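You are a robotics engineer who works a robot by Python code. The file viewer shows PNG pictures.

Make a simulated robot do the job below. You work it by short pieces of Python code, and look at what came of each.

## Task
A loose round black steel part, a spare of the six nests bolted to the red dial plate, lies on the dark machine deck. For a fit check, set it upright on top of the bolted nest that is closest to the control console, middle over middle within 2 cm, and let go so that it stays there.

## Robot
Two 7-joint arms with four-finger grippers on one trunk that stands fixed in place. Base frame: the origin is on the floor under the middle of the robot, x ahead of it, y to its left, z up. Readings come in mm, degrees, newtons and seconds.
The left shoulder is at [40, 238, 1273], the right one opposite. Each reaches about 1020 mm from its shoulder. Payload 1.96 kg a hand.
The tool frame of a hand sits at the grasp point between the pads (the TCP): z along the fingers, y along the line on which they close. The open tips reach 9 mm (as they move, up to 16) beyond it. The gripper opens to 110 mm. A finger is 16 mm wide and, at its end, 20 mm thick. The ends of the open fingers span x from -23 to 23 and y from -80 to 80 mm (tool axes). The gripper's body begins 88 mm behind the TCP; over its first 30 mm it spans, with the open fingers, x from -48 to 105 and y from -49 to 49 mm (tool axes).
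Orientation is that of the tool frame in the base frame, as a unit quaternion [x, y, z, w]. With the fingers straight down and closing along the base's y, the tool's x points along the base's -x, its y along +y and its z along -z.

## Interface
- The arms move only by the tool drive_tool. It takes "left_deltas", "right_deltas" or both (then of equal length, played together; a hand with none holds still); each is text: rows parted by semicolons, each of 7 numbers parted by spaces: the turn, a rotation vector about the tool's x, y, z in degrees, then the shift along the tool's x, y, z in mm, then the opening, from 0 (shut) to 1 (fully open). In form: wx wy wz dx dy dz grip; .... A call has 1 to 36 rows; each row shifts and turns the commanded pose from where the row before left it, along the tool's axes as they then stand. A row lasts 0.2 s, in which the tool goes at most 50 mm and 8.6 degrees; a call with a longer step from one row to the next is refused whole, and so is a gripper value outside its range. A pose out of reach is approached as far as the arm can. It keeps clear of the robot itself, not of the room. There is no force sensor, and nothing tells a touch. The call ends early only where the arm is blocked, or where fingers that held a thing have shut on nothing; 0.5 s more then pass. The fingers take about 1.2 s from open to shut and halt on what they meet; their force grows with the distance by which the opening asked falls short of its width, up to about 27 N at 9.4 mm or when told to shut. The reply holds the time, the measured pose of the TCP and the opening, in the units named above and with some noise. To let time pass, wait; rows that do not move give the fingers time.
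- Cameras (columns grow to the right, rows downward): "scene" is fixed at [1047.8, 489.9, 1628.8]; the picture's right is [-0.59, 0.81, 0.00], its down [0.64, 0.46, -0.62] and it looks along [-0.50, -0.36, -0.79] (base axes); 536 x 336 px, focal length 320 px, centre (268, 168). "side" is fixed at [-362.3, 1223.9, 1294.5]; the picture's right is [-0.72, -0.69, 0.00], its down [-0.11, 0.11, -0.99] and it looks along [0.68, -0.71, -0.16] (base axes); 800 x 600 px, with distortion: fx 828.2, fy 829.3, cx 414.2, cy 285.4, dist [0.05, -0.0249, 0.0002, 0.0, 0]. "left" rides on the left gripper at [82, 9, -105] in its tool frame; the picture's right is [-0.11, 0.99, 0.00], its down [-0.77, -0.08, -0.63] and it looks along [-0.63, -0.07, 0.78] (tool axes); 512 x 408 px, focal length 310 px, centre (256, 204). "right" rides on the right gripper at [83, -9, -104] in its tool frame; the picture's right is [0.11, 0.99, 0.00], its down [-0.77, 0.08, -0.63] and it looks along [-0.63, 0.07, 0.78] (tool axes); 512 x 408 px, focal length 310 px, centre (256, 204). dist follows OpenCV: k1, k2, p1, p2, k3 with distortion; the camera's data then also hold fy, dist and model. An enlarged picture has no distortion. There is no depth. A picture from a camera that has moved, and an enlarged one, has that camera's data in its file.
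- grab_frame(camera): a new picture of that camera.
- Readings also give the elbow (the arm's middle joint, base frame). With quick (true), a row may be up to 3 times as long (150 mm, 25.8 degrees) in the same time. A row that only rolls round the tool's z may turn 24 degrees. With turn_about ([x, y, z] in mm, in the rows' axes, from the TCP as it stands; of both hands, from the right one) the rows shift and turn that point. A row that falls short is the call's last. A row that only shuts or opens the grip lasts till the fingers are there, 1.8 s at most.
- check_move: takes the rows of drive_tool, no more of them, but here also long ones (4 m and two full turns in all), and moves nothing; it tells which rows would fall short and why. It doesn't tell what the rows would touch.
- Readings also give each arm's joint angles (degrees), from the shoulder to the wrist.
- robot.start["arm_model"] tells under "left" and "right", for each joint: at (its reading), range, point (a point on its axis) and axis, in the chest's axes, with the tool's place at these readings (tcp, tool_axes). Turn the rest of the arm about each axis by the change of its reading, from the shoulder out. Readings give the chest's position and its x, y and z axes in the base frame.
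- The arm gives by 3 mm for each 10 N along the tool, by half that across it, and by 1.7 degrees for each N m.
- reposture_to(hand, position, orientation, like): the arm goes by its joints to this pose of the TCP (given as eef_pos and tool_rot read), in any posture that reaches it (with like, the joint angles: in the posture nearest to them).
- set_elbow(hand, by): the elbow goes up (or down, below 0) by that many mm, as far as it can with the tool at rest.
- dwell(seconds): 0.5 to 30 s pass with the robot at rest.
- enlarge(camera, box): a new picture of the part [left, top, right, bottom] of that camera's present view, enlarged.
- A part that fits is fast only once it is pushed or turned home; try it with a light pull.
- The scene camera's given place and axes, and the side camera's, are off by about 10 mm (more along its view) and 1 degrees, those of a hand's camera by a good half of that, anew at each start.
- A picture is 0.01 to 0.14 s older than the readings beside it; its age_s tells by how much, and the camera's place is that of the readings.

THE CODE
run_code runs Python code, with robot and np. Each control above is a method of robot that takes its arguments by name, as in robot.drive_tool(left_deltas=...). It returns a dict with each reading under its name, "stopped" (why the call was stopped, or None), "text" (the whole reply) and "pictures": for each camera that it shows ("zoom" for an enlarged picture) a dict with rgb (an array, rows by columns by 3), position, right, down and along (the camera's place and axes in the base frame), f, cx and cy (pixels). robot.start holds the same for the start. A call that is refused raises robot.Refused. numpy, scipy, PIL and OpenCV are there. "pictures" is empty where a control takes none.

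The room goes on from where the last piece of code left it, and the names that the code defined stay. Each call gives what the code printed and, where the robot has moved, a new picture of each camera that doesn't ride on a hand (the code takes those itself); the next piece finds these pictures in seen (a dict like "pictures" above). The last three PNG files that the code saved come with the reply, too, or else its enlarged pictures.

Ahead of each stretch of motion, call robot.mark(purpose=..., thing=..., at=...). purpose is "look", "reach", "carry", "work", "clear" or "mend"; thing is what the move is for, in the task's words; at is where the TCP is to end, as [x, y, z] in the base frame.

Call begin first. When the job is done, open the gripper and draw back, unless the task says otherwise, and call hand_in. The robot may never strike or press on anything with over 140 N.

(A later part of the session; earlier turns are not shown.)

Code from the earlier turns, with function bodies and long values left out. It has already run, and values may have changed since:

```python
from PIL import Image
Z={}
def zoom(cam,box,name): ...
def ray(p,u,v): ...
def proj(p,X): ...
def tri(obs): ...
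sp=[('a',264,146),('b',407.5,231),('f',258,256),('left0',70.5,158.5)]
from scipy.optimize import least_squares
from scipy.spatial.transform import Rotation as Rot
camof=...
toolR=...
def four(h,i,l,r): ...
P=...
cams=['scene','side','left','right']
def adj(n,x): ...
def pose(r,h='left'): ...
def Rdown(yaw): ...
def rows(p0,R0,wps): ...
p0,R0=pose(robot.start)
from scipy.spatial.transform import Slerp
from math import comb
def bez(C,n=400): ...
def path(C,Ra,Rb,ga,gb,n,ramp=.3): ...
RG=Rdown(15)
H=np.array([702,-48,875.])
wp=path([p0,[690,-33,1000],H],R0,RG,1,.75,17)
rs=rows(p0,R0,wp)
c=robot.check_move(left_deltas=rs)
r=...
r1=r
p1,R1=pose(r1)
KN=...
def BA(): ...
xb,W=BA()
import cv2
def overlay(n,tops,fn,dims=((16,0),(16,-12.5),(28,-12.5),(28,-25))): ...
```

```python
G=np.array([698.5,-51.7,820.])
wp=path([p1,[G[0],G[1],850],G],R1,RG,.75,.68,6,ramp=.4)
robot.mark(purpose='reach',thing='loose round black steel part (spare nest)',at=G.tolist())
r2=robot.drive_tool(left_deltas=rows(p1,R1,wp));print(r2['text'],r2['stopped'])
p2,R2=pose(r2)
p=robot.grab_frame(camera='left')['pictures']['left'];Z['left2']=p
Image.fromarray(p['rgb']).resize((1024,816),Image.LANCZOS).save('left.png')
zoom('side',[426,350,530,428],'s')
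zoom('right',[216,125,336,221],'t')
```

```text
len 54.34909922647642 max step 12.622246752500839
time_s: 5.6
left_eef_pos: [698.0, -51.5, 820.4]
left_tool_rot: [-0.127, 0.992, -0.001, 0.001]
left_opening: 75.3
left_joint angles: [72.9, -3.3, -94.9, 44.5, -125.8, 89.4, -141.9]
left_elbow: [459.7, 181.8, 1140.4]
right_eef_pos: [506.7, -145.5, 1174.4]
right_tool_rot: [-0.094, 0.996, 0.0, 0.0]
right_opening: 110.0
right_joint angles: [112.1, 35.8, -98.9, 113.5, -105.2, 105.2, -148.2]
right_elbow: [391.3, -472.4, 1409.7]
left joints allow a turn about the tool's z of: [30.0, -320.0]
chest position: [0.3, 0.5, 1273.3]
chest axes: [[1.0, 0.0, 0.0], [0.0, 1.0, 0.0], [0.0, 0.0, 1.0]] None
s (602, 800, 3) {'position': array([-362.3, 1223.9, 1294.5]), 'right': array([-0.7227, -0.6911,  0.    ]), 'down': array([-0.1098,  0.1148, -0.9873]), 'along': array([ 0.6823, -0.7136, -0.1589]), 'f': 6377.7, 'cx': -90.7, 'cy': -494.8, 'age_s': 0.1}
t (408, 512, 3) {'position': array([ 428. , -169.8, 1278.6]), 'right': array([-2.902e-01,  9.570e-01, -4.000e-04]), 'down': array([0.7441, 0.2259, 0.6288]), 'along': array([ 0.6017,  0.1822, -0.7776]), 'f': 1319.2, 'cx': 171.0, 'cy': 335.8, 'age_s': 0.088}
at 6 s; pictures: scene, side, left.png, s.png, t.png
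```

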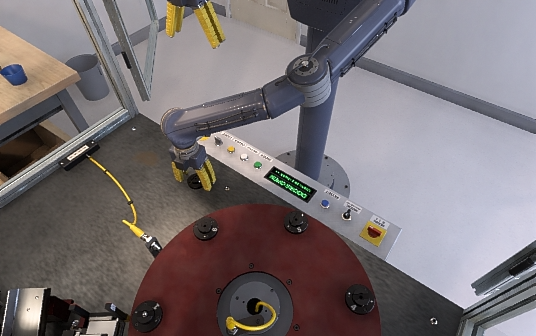

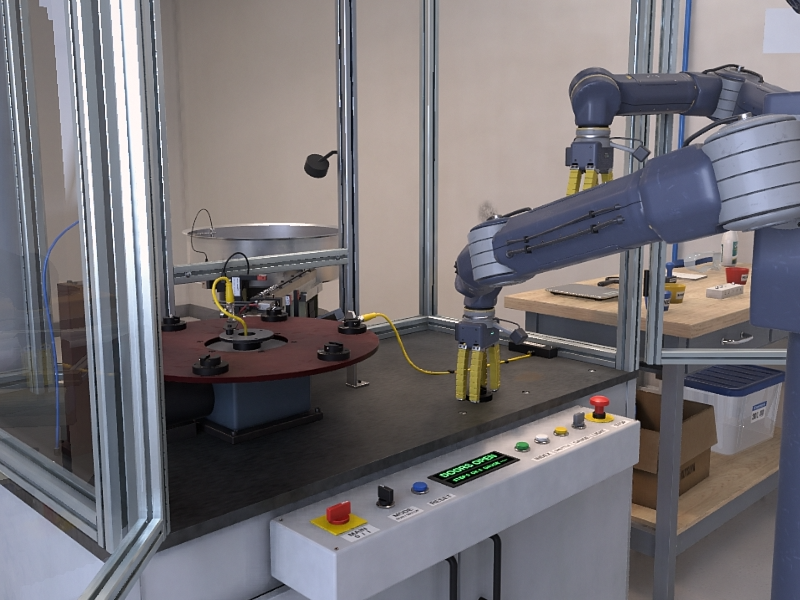

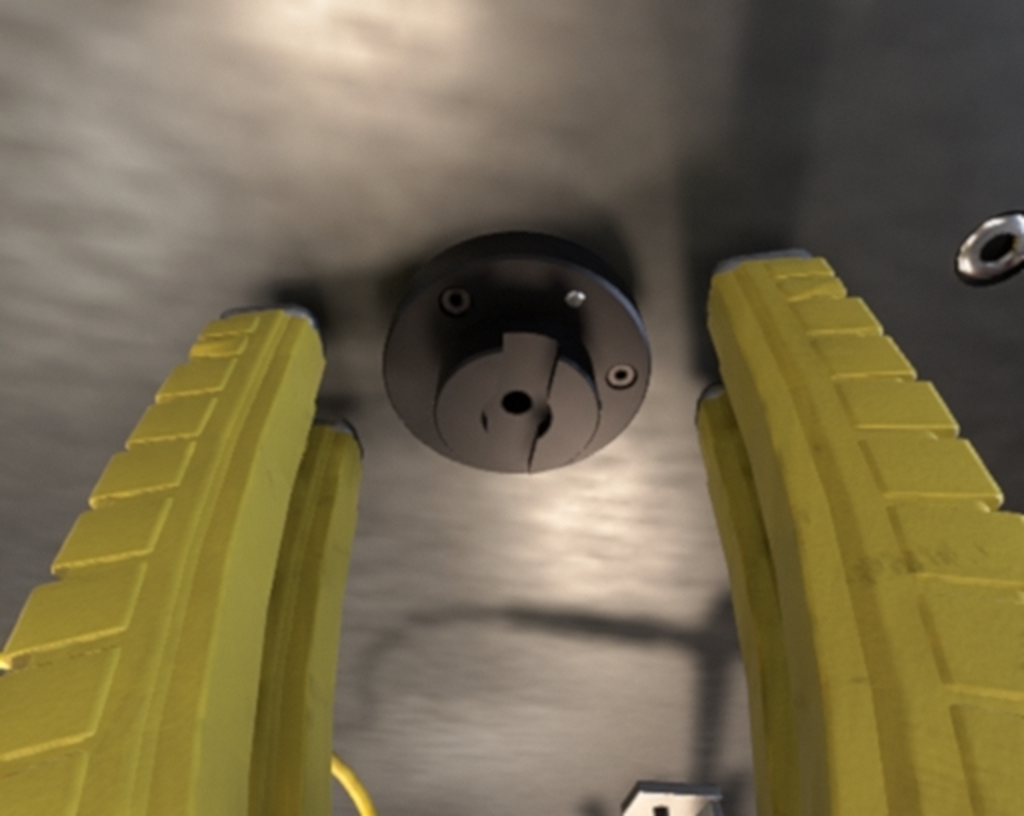

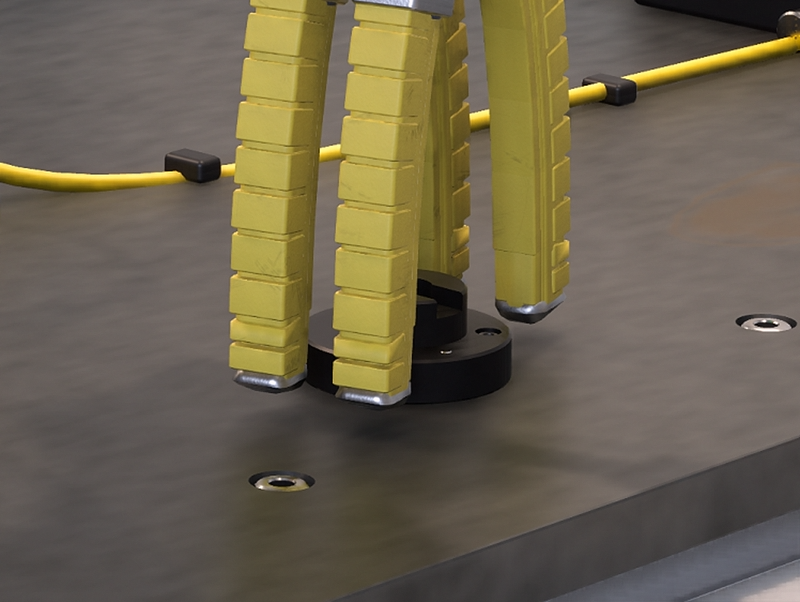

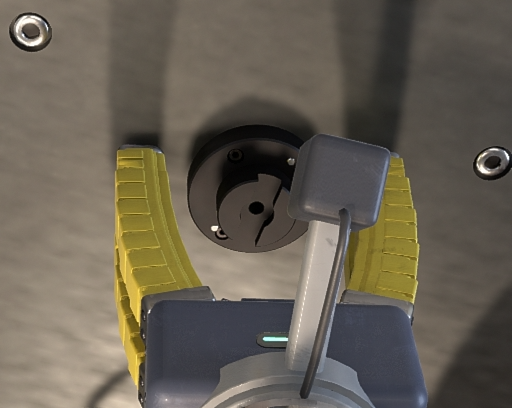

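```python
robot.mark(purpose='reach',thing='loose round black steel part (spare nest)',at=[698.2,-51.6,818.9])
r3=robot.drive_tool(left_deltas='0 0 0 0 0 1.5 0.6; 0 0 0 0 0 0 0');print(r3['text'],r3['stopped'])
p3,R3=pose(r3)
p=robot.grab_frame(camera='left')['pictures']['left'];Z['left3']=p
Image.fromarray(p['rgb']).resize((1024,816),Image.LANCZOS).save('left.png')
zoom('side',[426,350,530,428],'s')
```

```text
time_s: 6.8
left_eef_pos: [699.2, -51.7, 818.9]
left_tool_rot: [-0.129, 0.992, -0.004, -0.001]
left_opening: 47.7
left_joint angles: [72.8, -3.3, -94.8, 44.2, -125.5, 89.2, -142.1]
left_elbow: [460.1, 177.6, 1141.2]
right_eef_pos: [506.5, -145.5, 1174.4]
right_tool_rot: [-0.094, 0.996, -0.001, 0.0]
right_opening: 110.0
right_joint angles: [112.0, 35.9, -98.9, 113.5, -105.2, 105.2, -148.2]
right_elbow: [391.3, -472.4, 1409.7]
left joints allow a turn about the tool's z of: [30.0, -320.0]
chest position: [0.2, 0.5, 1273.3]
chest axes: [[1.0, 0.0, 0.0001], [0.0, 1.0, 0.0], [-0.0001, 0.0, 1.0]] None
s (602, 800, 3) {'position': array([-362.3, 1223.9, 1294.5]), 'right': array([-0.7227, -0.6911,  0.    ]), 'down': array([-0.1098,  0.1148, -0.9873]), 'along': array([ 0.6823, -0.7136, -0.1589]), 'f': 6377.7, 'cx': -90.7, 'cy': -494.8, 'age_s': 0.099}
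at 7 s; pictures: scene, side, left.png, s.png
```

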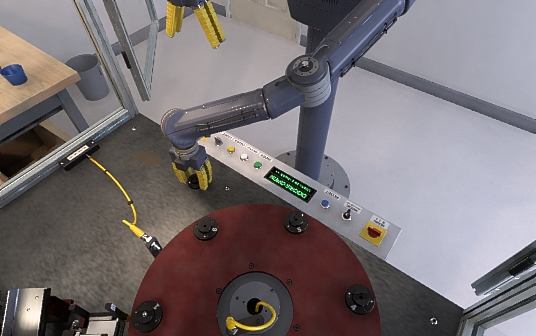

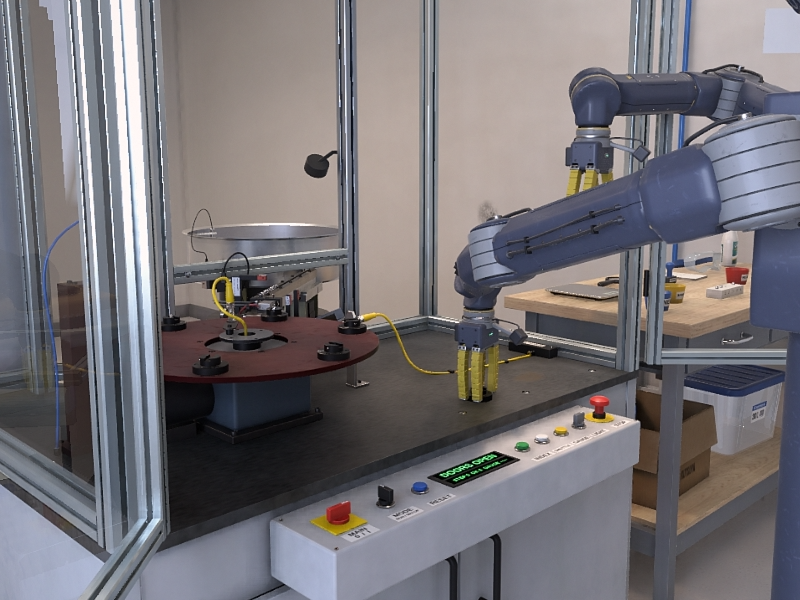

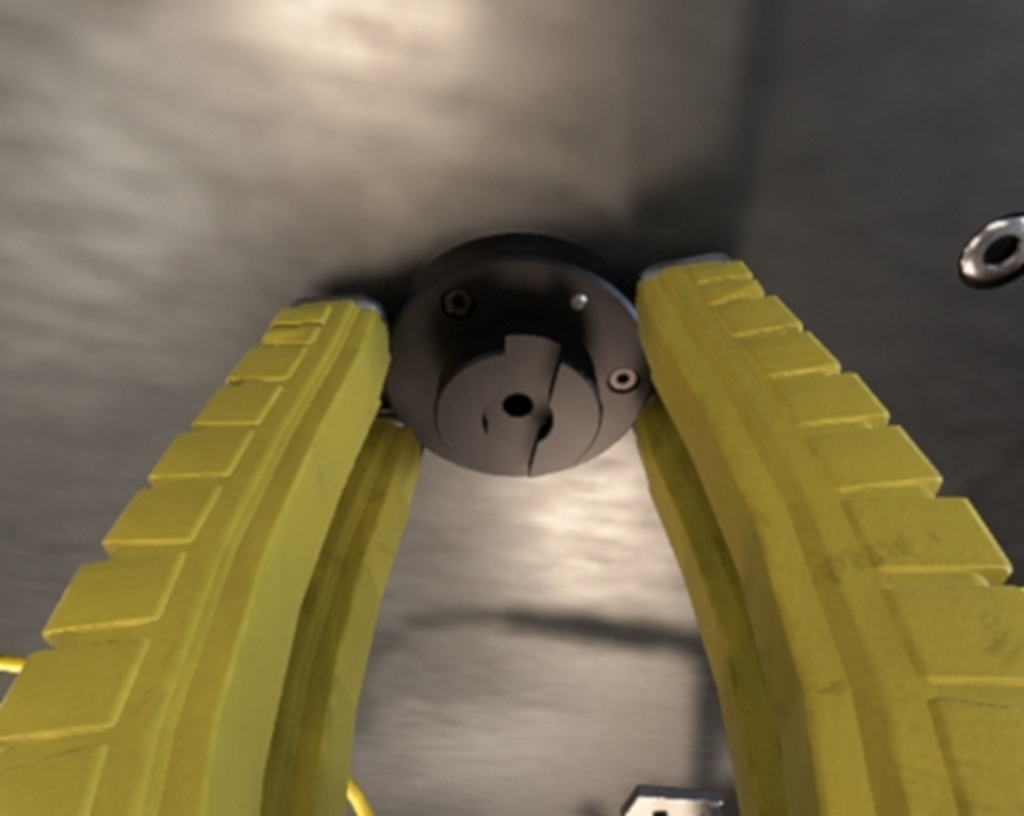

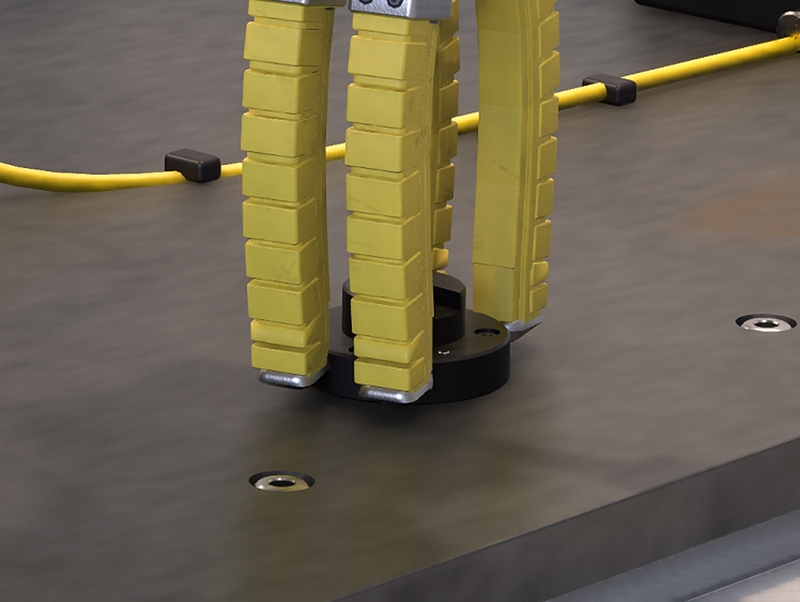

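```python
zoom('left',[185,100,335,250],'u')
camof['u']='left';toolR['u']=R3.as_matrix()
RP=Rdown(20)
H2=np.array([715,320.5,1028.])
wp=path([p3,[699,-52,1000],[700,0,1085],[715,320,1095],H2],R3,RP,0,0,20,ramp=.35)
print(np.array([w[0] for w in wp]).round())
rs=rows(p3,R3,wp)
c=robot.check_move(left_deltas=rs);print(c['text'])
if 'every row' in c['text']:
    robot.mark(purpose='carry',thing='loose round black steel part (spare nest)',at=[715,320.5,994])
    r4=robot.drive_tool(left_deltas=rs);print(r4['text'],r4['stopped'])
    p4,R4=pose(r4)
    p=robot.grab_frame(camera='left')['pictures']['left'];Z['left4']=p
    Image.fromarray(p['rgb']).resize((1024,816),Image.LANCZOS).save('left.png')
    zoom('side',[281,295,385,373],'v')
    zoom('scene',[256,195,336,245],'w')
```

```text
u (408, 512, 3) {'position': array([616.4, -64. , 925. ]), 'right': array([-0.1507,  0.9886, -0.0063]), 'down': array([0.7677, 0.1211, 0.6292]), 'along': array([ 0.6228,  0.09  , -0.7772]), 'f': 844.3, 'cx': 245.1, 'cy': 282.9, 'age_s': 0.093}
len 541.0484545674705 max step 36.23560415149636
[[ 699.  -52.  823.]
 [ 699.  -52.  835.]
 [ 699.  -51.  854.]
 [ 699.  -49.  880.]
 [ 699.  -43.  910.]
 [ 700.  -33.  943.]
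 [ 700.  -16.  974.]
 [ 701.    7. 1002.]
 [ 702.   36. 1023.]
 [ 704.   68. 1040.]
 [ 705.  102. 1052.]
 [ 707.  138. 1060.]
 [ 708.  174. 1065.]
 [ 710.  209. 1067.]
 [ 711.  244. 1065.]
 [ 713.  274. 1061.]
 [ 714.  298. 1053.]
 [ 715.  314. 1042.]
 [ 715.  320. 1032.]
 [ 715.  320. 1028.]]
every row is in reach
time_s: 11.2
left_eef_pos: [713.6, 318.9, 1029.2]
left_tool_rot: [-0.173, 0.985, 0.002, 0.005]
left_opening: 47.1
left_joint angles: [92.0, 37.6, -96.4, 72.2, -119.7, 103.1, -157.9]
left_elbow: [408.6, 481.5, 1283.0]
right_eef_pos: [506.8, -145.5, 1174.3]
right_tool_rot: [-0.094, 0.996, -0.001, 0.0]
right_opening: 110.0
right_joint angles: [112.0, 35.9, -98.9, 113.5, -105.2, 105.2, -148.2]
right_elbow: [391.3, -472.4, 1409.7]
left joints allow a turn about the tool's z of: [10.0, -350.0]
chest position: [0.4, 0.5, 1273.3]
chest axes: [[1.0, 0.0, -0.0001], [0.0, 1.0, 0.0], [0.0001, 0.0, 1.0]] None
v (602, 800, 3) {'position': array([-362.3, 1223.9, 1294.5]), 'right': array([-0.7227, -0.6911,  0.    ]), 'down': array([-0.1098,  0.1148, -0.9873]), 'along': array([ 0.6823, -0.7136, -0.1589]), 'f': 6382.8, 'cx': 1024.8, 'cy': -73.3, 'age_s': 0.095}
w (336, 536, 3) {'position': array([1047.8,  489.9, 1628.8]), 'right': array([-0.5857,  0.8105,  0.    ]), 'down': array([ 0.6381,  0.4612, -0.6165]), 'along': array([-0.4997, -0.3611, -0.7873]), 'f': 2142.9, 'cx': 80.4, 'cy': -180.4, 'age_s': 0.1}
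at 11 s; pictures: scene, side, left.png, v.png, w.png
```

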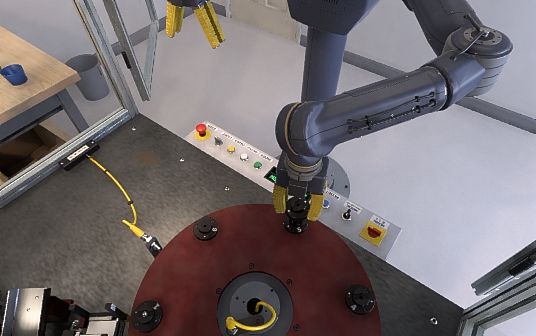

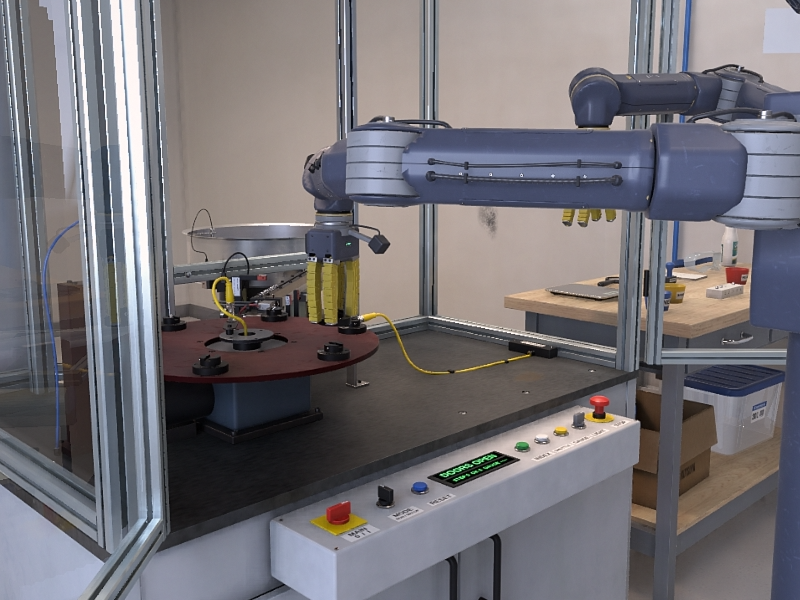

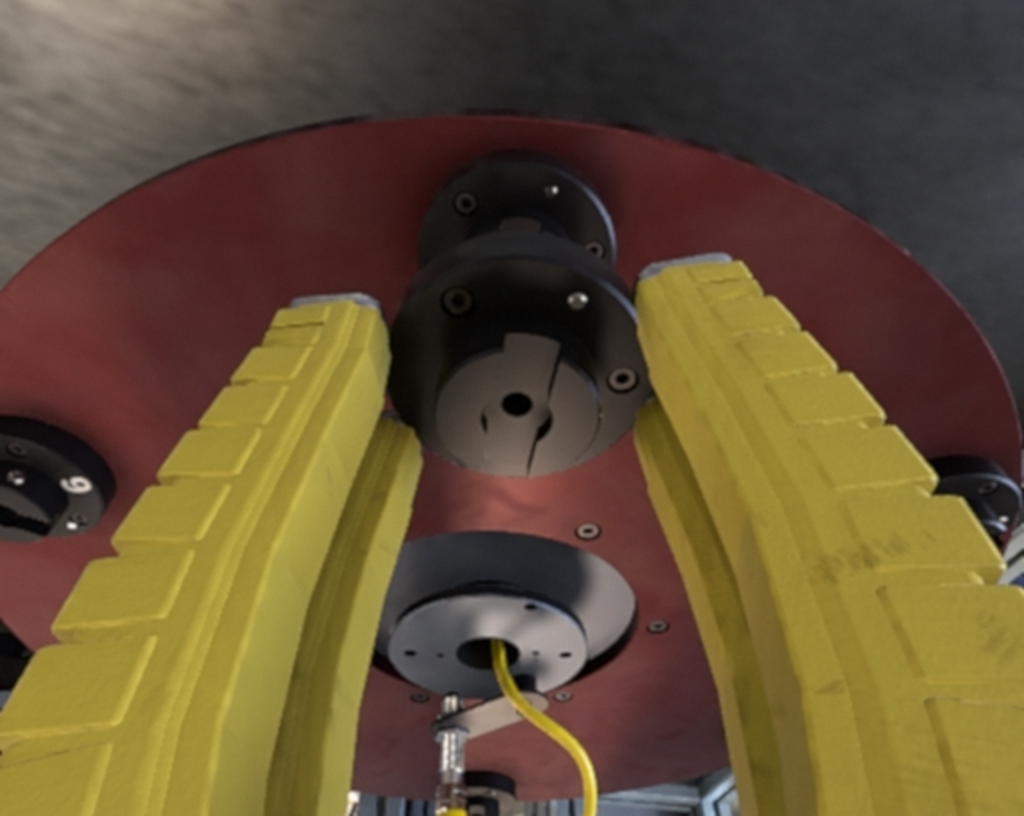

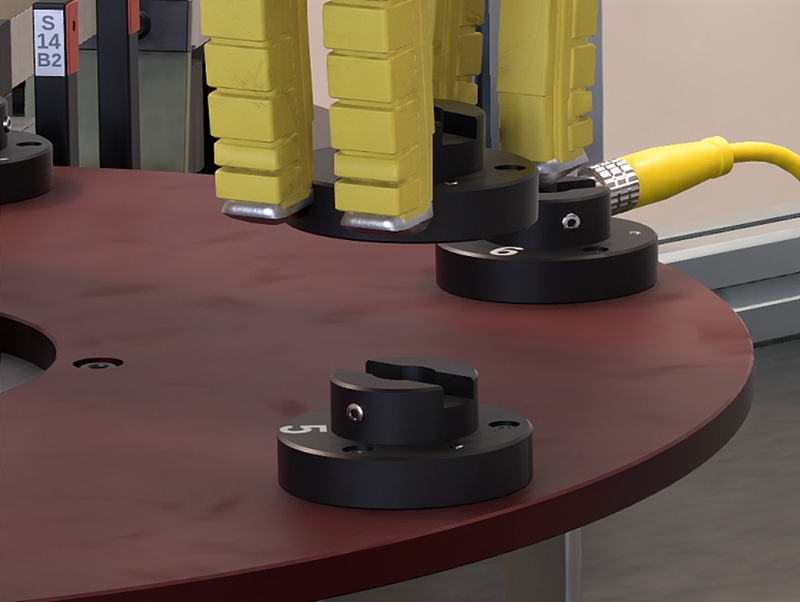

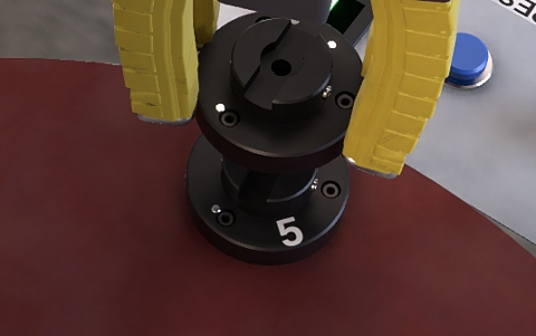

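```python
camof.update(v='side',w='scene',left4='left');toolR.update(v=np.eye(3),w=np.eye(3),left4=R4.as_matrix())
P['Hhole']=[('w',282,68),('left4',258.5,202)]
P['Hsc']=[('w',345,101),('left4',311.2,189.7)]
P['Hpin']=[('w',332,44.5),('left4',288.7,150),('v',451,182)]
P['Hsc2']=[('left4',228.5,150.3),('v',510,167.5)]
P['Nhole']=[('e',269,139),('g',254,244)]
P['Nsc']=[('w',330.5,190),('left4',297,125),('v',358,449),('g',363,191)]
P['Npin']=[('left4',276,95),('v',457,447),('e',322,103),('g',284,134)]
P['Nsc2']=[('left4',232.7,101.5),('v',504,424),('g',168,160)]
xb,W=BA()
for k in('hole','sc','pin','sc2'):print(k,(W['H'+k]-W['N'+k]).round(1))
Ht=W['Hhole']+[0,0,4.2]
for n in('v','w'):overlay(n,[Ht,W['nest']],'o'+n+'.png',((16.3,0),(28.3,-12.2),(28.3,-24.4)))
```

```text
[[-0.51 -0.09 -0.13 -2.47 -5.46 -1.65]
 [-0.01 -0.18  0.66  0.71 -4.29  4.59]
 [ 0.03  0.06  0.32 -3.87  0.09  4.86]
 [-0.32  0.53  0.05  3.97 -4.04 -2.74]] rms 0.649930289974282 4.2798934977271115 [-0.2  0.2  0.8 -0.2 -0.3  0.3]
spare [698.5 -51.8 826.2] [1.3 1.4 1.4]
nest [715.  320.1 976.8] [1.4 1.4 1.5]
green [510.9  48.1 774.7] [1.5 1.6 1.6]
white [510.1 -11.  775.2] [1.4 1.6 1.6]
yellow [509.4 -72.3 775.1] [1.4 1.6 1.7]
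blue [513.4 313.  776. ] [1.6 1.7 1.7]
b1 [660.4  41.7 801.7] [1.3 1.5 1.3]
b2 [ 658.9 -158.6  801.6] [1.3 1.6 1.7]
d1 [541.5 267.3 769. ] [1.6 1.7 1.6]
d2 [539.6  94.2 768.8] [1.5 1.6 1.5]
d3 [481.2  95.2 768.8] [1.5 1.6 1.5]
d4 [483.3 267.6 768.3] [1.6 1.7 1.6]
s1 [459.6 533.8 768.1] [1.8 1.8 2.1]
s2 [ 577.3 -247.7  767.4] [1.7 1.9 2.4]
b3 [ 655.8 -409.2  800.9] [2.2 3.  3. ]
n6 [848.5 158.3 976.1] [1.6 1.8 2.2]
n4 [784.  516.5 975.9] [1.8 1.6 2.6]
hole [698.6 -51.8 822.1] [1.3 1.4 1.5]
pin [677.5 -43.7 814.7] [1.3 1.4 1.4]
sc [694.7 -30.  814. ] [1.3 1.4 1.4]
sc2 [681.8 -66.3 814.3] [1.4 1.4 1.7]
Hhole [ 712.5  319.  1032.3] [1.5 1.4 1.5]
Hsc [ 706.9  340.5 1024.8] [1.4 1.4 1.5]
Hpin [ 691.   325.6 1024.7] [1.4 1.4 1.5]
Hsc2 [ 696.8  303.2 1024. ] [1.5 1.4 1.8]
Nhole [714.5 320.1 972.5] [1.4 1.4 1.6]
Nsc [706.2 340.6 964.5] [1.3 1.4 1.5]
Npin [692.3 324.1 965. ] [1.3 1.4 1.5]
Nsc2 [701.1 302.5 964.7] [1.4 1.4 1.7]
hole [-2.  -1.1 59.8]
sc [ 0.7 -0.1 60.2]
pin [-1.3  1.5 59.8]
sc2 [-4.2  0.8 59.3]
at 11 s; pictures: ov.png, ow.png
```

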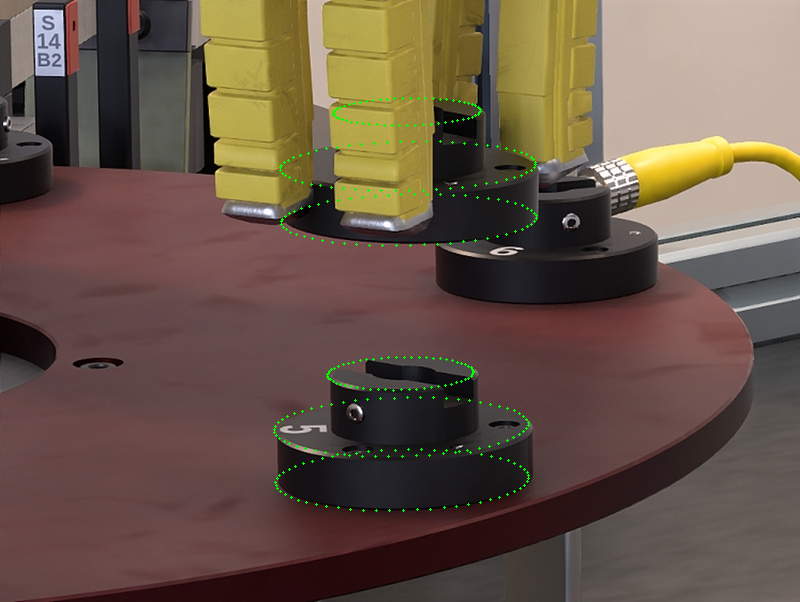

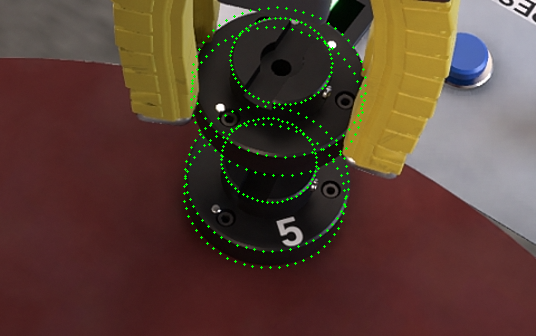

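```python
T=p4+[1.6,0.7,-36.0]
wp=path([p4,[T[0],T[1],T[2]+18],T],R4,RP,0,0,7,ramp=.5)
robot.mark(purpose='carry',thing='loose round black steel part (spare nest)',at=T.round(1).tolist())
r5=robot.drive_tool(left_deltas=rows(p4,R4,wp));print(r5['text'],r5['stopped'],T)
p5,R5=pose(r5)
p=robot.grab_frame(camera='left')['pictures']['left'];Z['left5']=p
Image.fromarray(p['rgb']).resize((1024,816),Image.LANCZOS).save('left.png')
zoom('side',[293,312,373,372],'x')
zoom('scene',[256,195,336,245],'y')
```

```text
len 36.05640190616881 max step 8.023304227264918
time_s: 13.2
left_eef_pos: [715.0, 318.5, 994.7]
left_tool_rot: [-0.173, 0.985, -0.001, -0.003]
left_opening: 47.1
left_joint angles: [88.9, 37.2, -96.2, 70.5, -119.2, 100.3, -157.8]
left_elbow: [413.4, 479.1, 1261.2]
right_eef_pos: [506.7, -145.5, 1174.3]
right_tool_rot: [-0.094, 0.996, 0.0, 0.0]
right_opening: 110.0
right_joint angles: [112.0, 35.9, -98.9, 113.5, -105.2, 105.2, -148.2]
right_elbow: [391.3, -472.4, 1409.7]
left joints allow a turn about the tool's z of: [10.0, -350.0]
chest position: [0.4, 0.5, 1273.3]
chest axes: [[1.0, 0.0, -0.0001], [0.0, 1.0, 0.0], [0.0001, 0.0, 1.0]] None [715.2 319.6 993.2]
x (602, 800, 3) {'position': array([-362.3, 1223.9, 1294.5]), 'right': array([-0.7227, -0.6911,  0.    ]), 'down': array([-0.1098,  0.1148, -0.9873]), 'along': array([ 0.6823, -0.7136, -0.1589]), 'f': 8295.0, 'cx': 1212.5, 'cy': -265.1, 'age_s': 0.077}
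y (336, 536, 3) {'position': array([1047.8,  489.9, 1628.8]), 'right': array([-0.5857,  0.8105,  0.    ]), 'down': array([ 0.6381,  0.4612, -0.6165]), 'along': array([-0.4997, -0.3611, -0.7873]), 'f': 2142.9, 'cx': 80.4, 'cy': -180.4, 'age_s': 0.081}
at 13 s; pictures: scene, side, left.png, x.png, y.png
```

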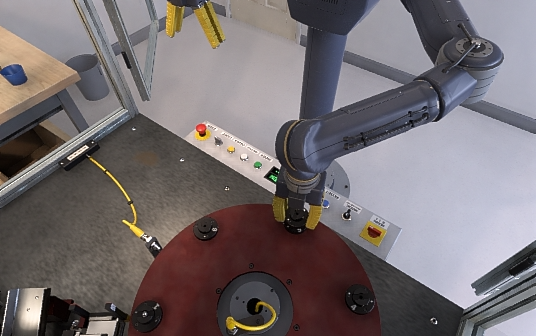

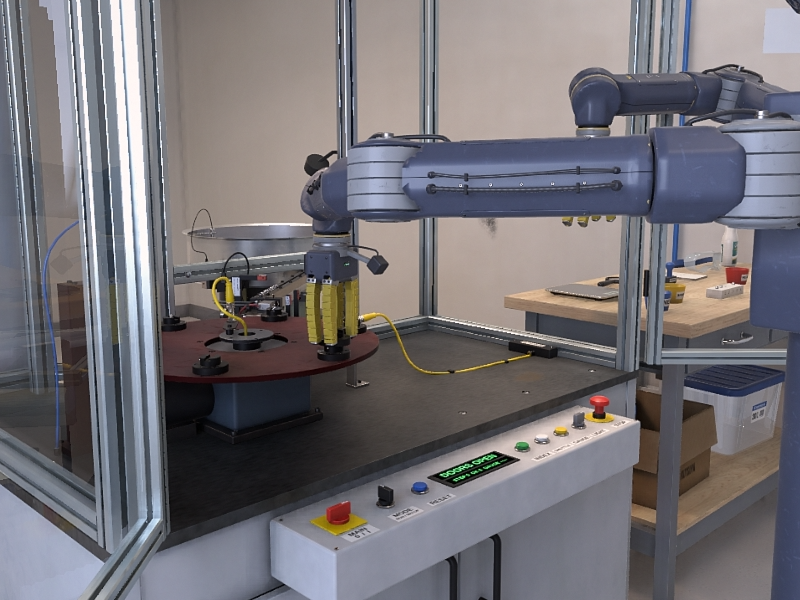

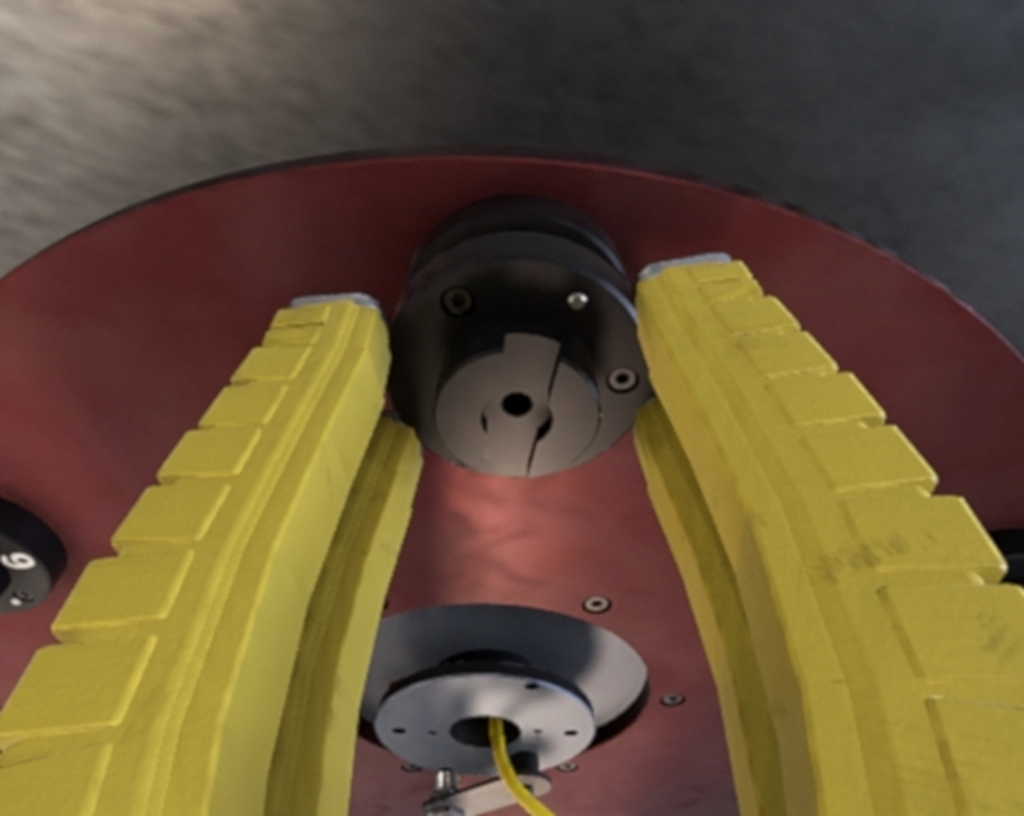

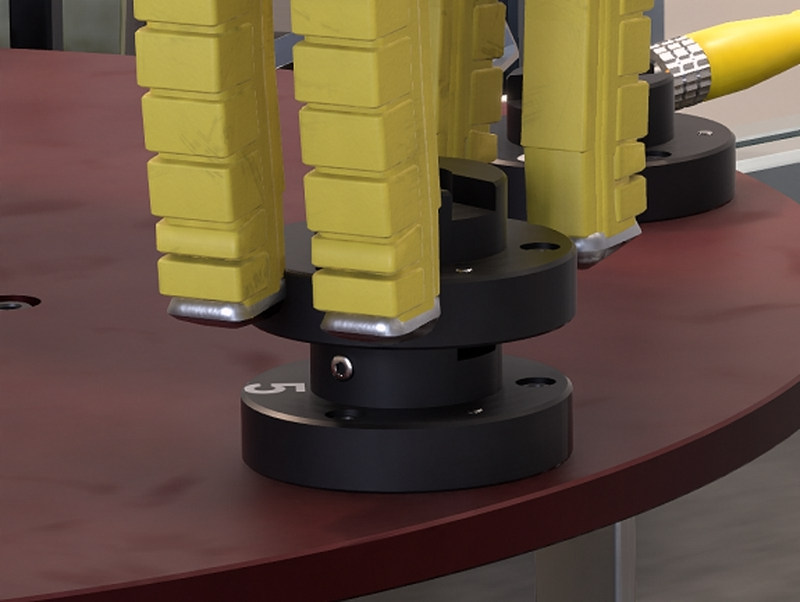

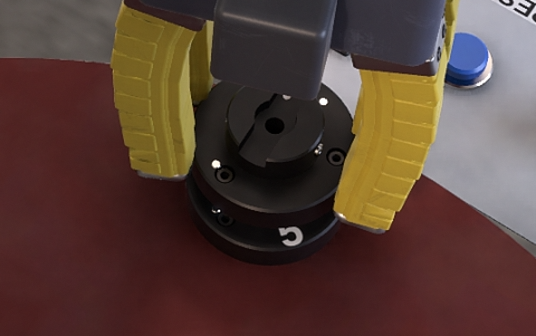

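```python
E=np.array([660,315,1130.])
wp=path([p5,p5+[0,0,90],E],R5,R5,.75,1,8,ramp=.4)
rs='0 0 0 0 0 0 0.75; '+rows(p5,R5,wp)
c=robot.check_move(left_deltas=rs);print(c['text'])
if 'every row' in c['text']:
    robot.mark(purpose='clear',thing='loose round black steel part (spare nest)',at=E.tolist())
    r6=robot.drive_tool(left_deltas=rs);print(r6['text'],r6['stopped'])
    p=robot.grab_frame(camera='left')['pictures']['left'];Z['left6']=p
    Image.fromarray(p['rgb']).resize((1024,816),Image.LANCZOS).save('left.png')
    zoom('side',[293,312,373,372],'x')
    zoom('scene',[256,195,336,245],'y')
```

```text
len 151.24628508942587 max step 26.477920022245478
every row is in reach
time_s: 16.0
left_eef_pos: [660.7, 313.4, 1128.8]
left_tool_rot: [-0.174, 0.985, 0.0, -0.003]
left_opening: 108.7
left_joint angles: [101.5, 42.8, -96.3, 84.1, -118.7, 113.0, -156.0]
left_elbow: [378.0, 515.1, 1337.4]
right_eef_pos: [506.6, -145.6, 1174.3]
right_tool_rot: [-0.094, 0.996, 0.0, 0.0]
right_opening: 110.0
right_joint angles: [112.0, 35.9, -98.9, 113.5, -105.2, 105.2, -148.2]
right_elbow: [391.3, -472.4, 1409.7]
left joints allow a turn about the tool's z of: [20.0, -350.0]
chest position: [0.3, 0.5, 1273.3]
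chest axes: [[1.0, 0.0, 0.0], [0.0, 1.0, 0.0], [0.0, 0.0, 1.0]] None
x (602, 800, 3) {'position': array([-362.3, 1223.9, 1294.5]), 'right': array([-0.7227, -0.6911,  0.    ]), 'down': array([-0.1098,  0.1148, -0.9873]), 'along': array([ 0.6823, -0.7136, -0.1589]), 'f': 8295.0, 'cx': 1212.5, 'cy': -265.1, 'age_s': 0.074}
y (336, 536, 3) {'position': array([1047.8,  489.9, 1628.8]), 'right': array([-0.5857,  0.8105,  0.    ]), 'down': array([ 0.6381,  0.4612, -0.6165]), 'along': array([-0.4997, -0.3611, -0.7873]), 'f': 2142.9, 'cx': 80.4, 'cy': -180.4, 'age_s': 0.079}
at 16 s; pictures: scene, side, left.png, x.png, y.png
```

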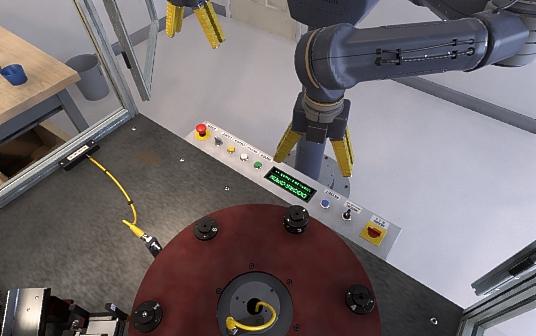

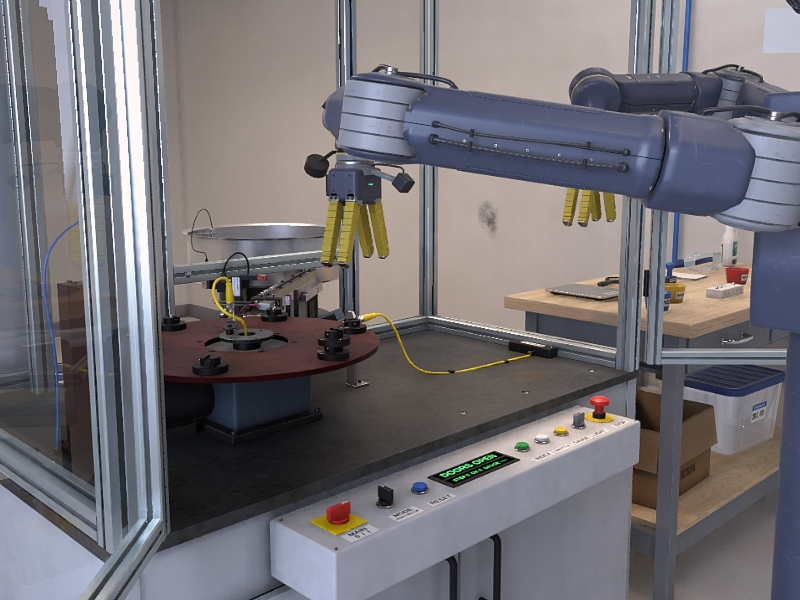

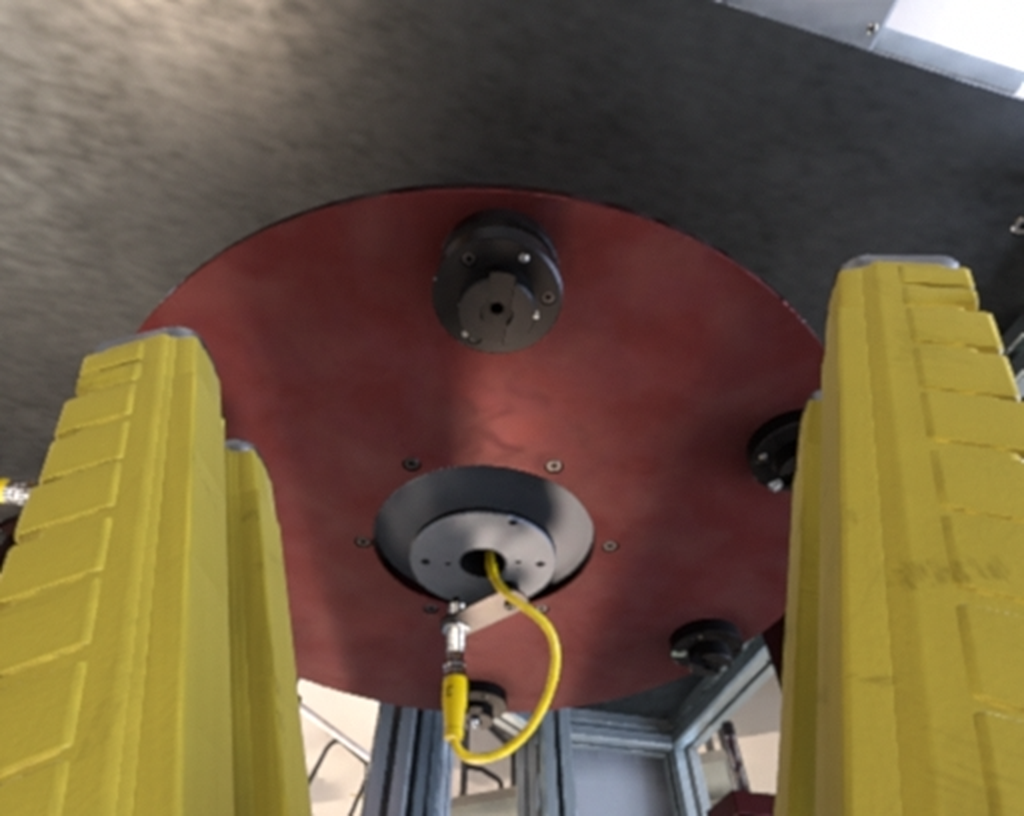

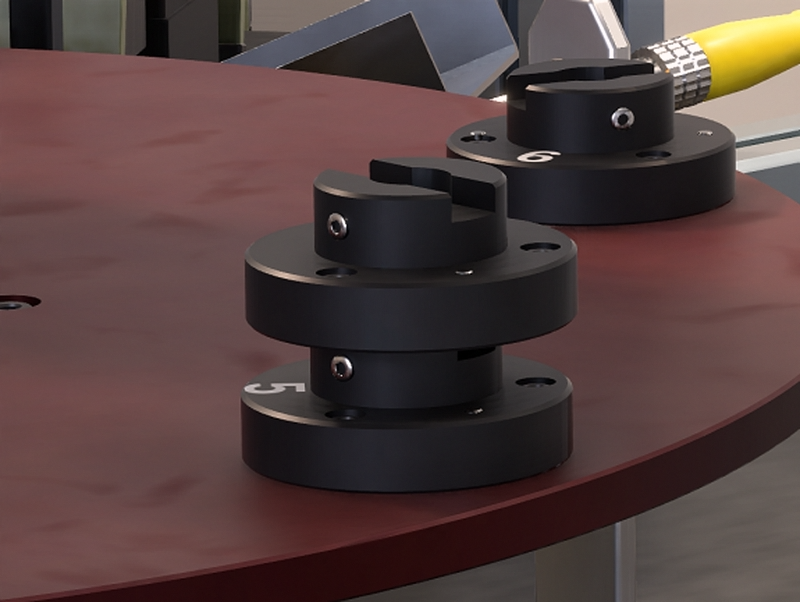

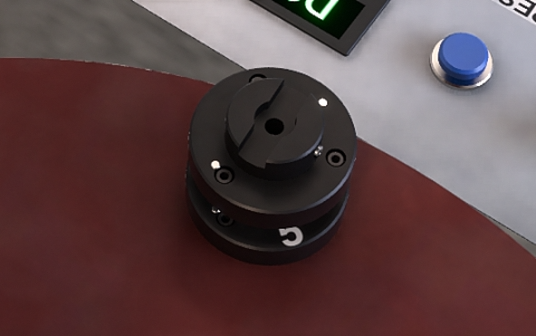

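Request:
hand_in()

```text
Handed in.
```

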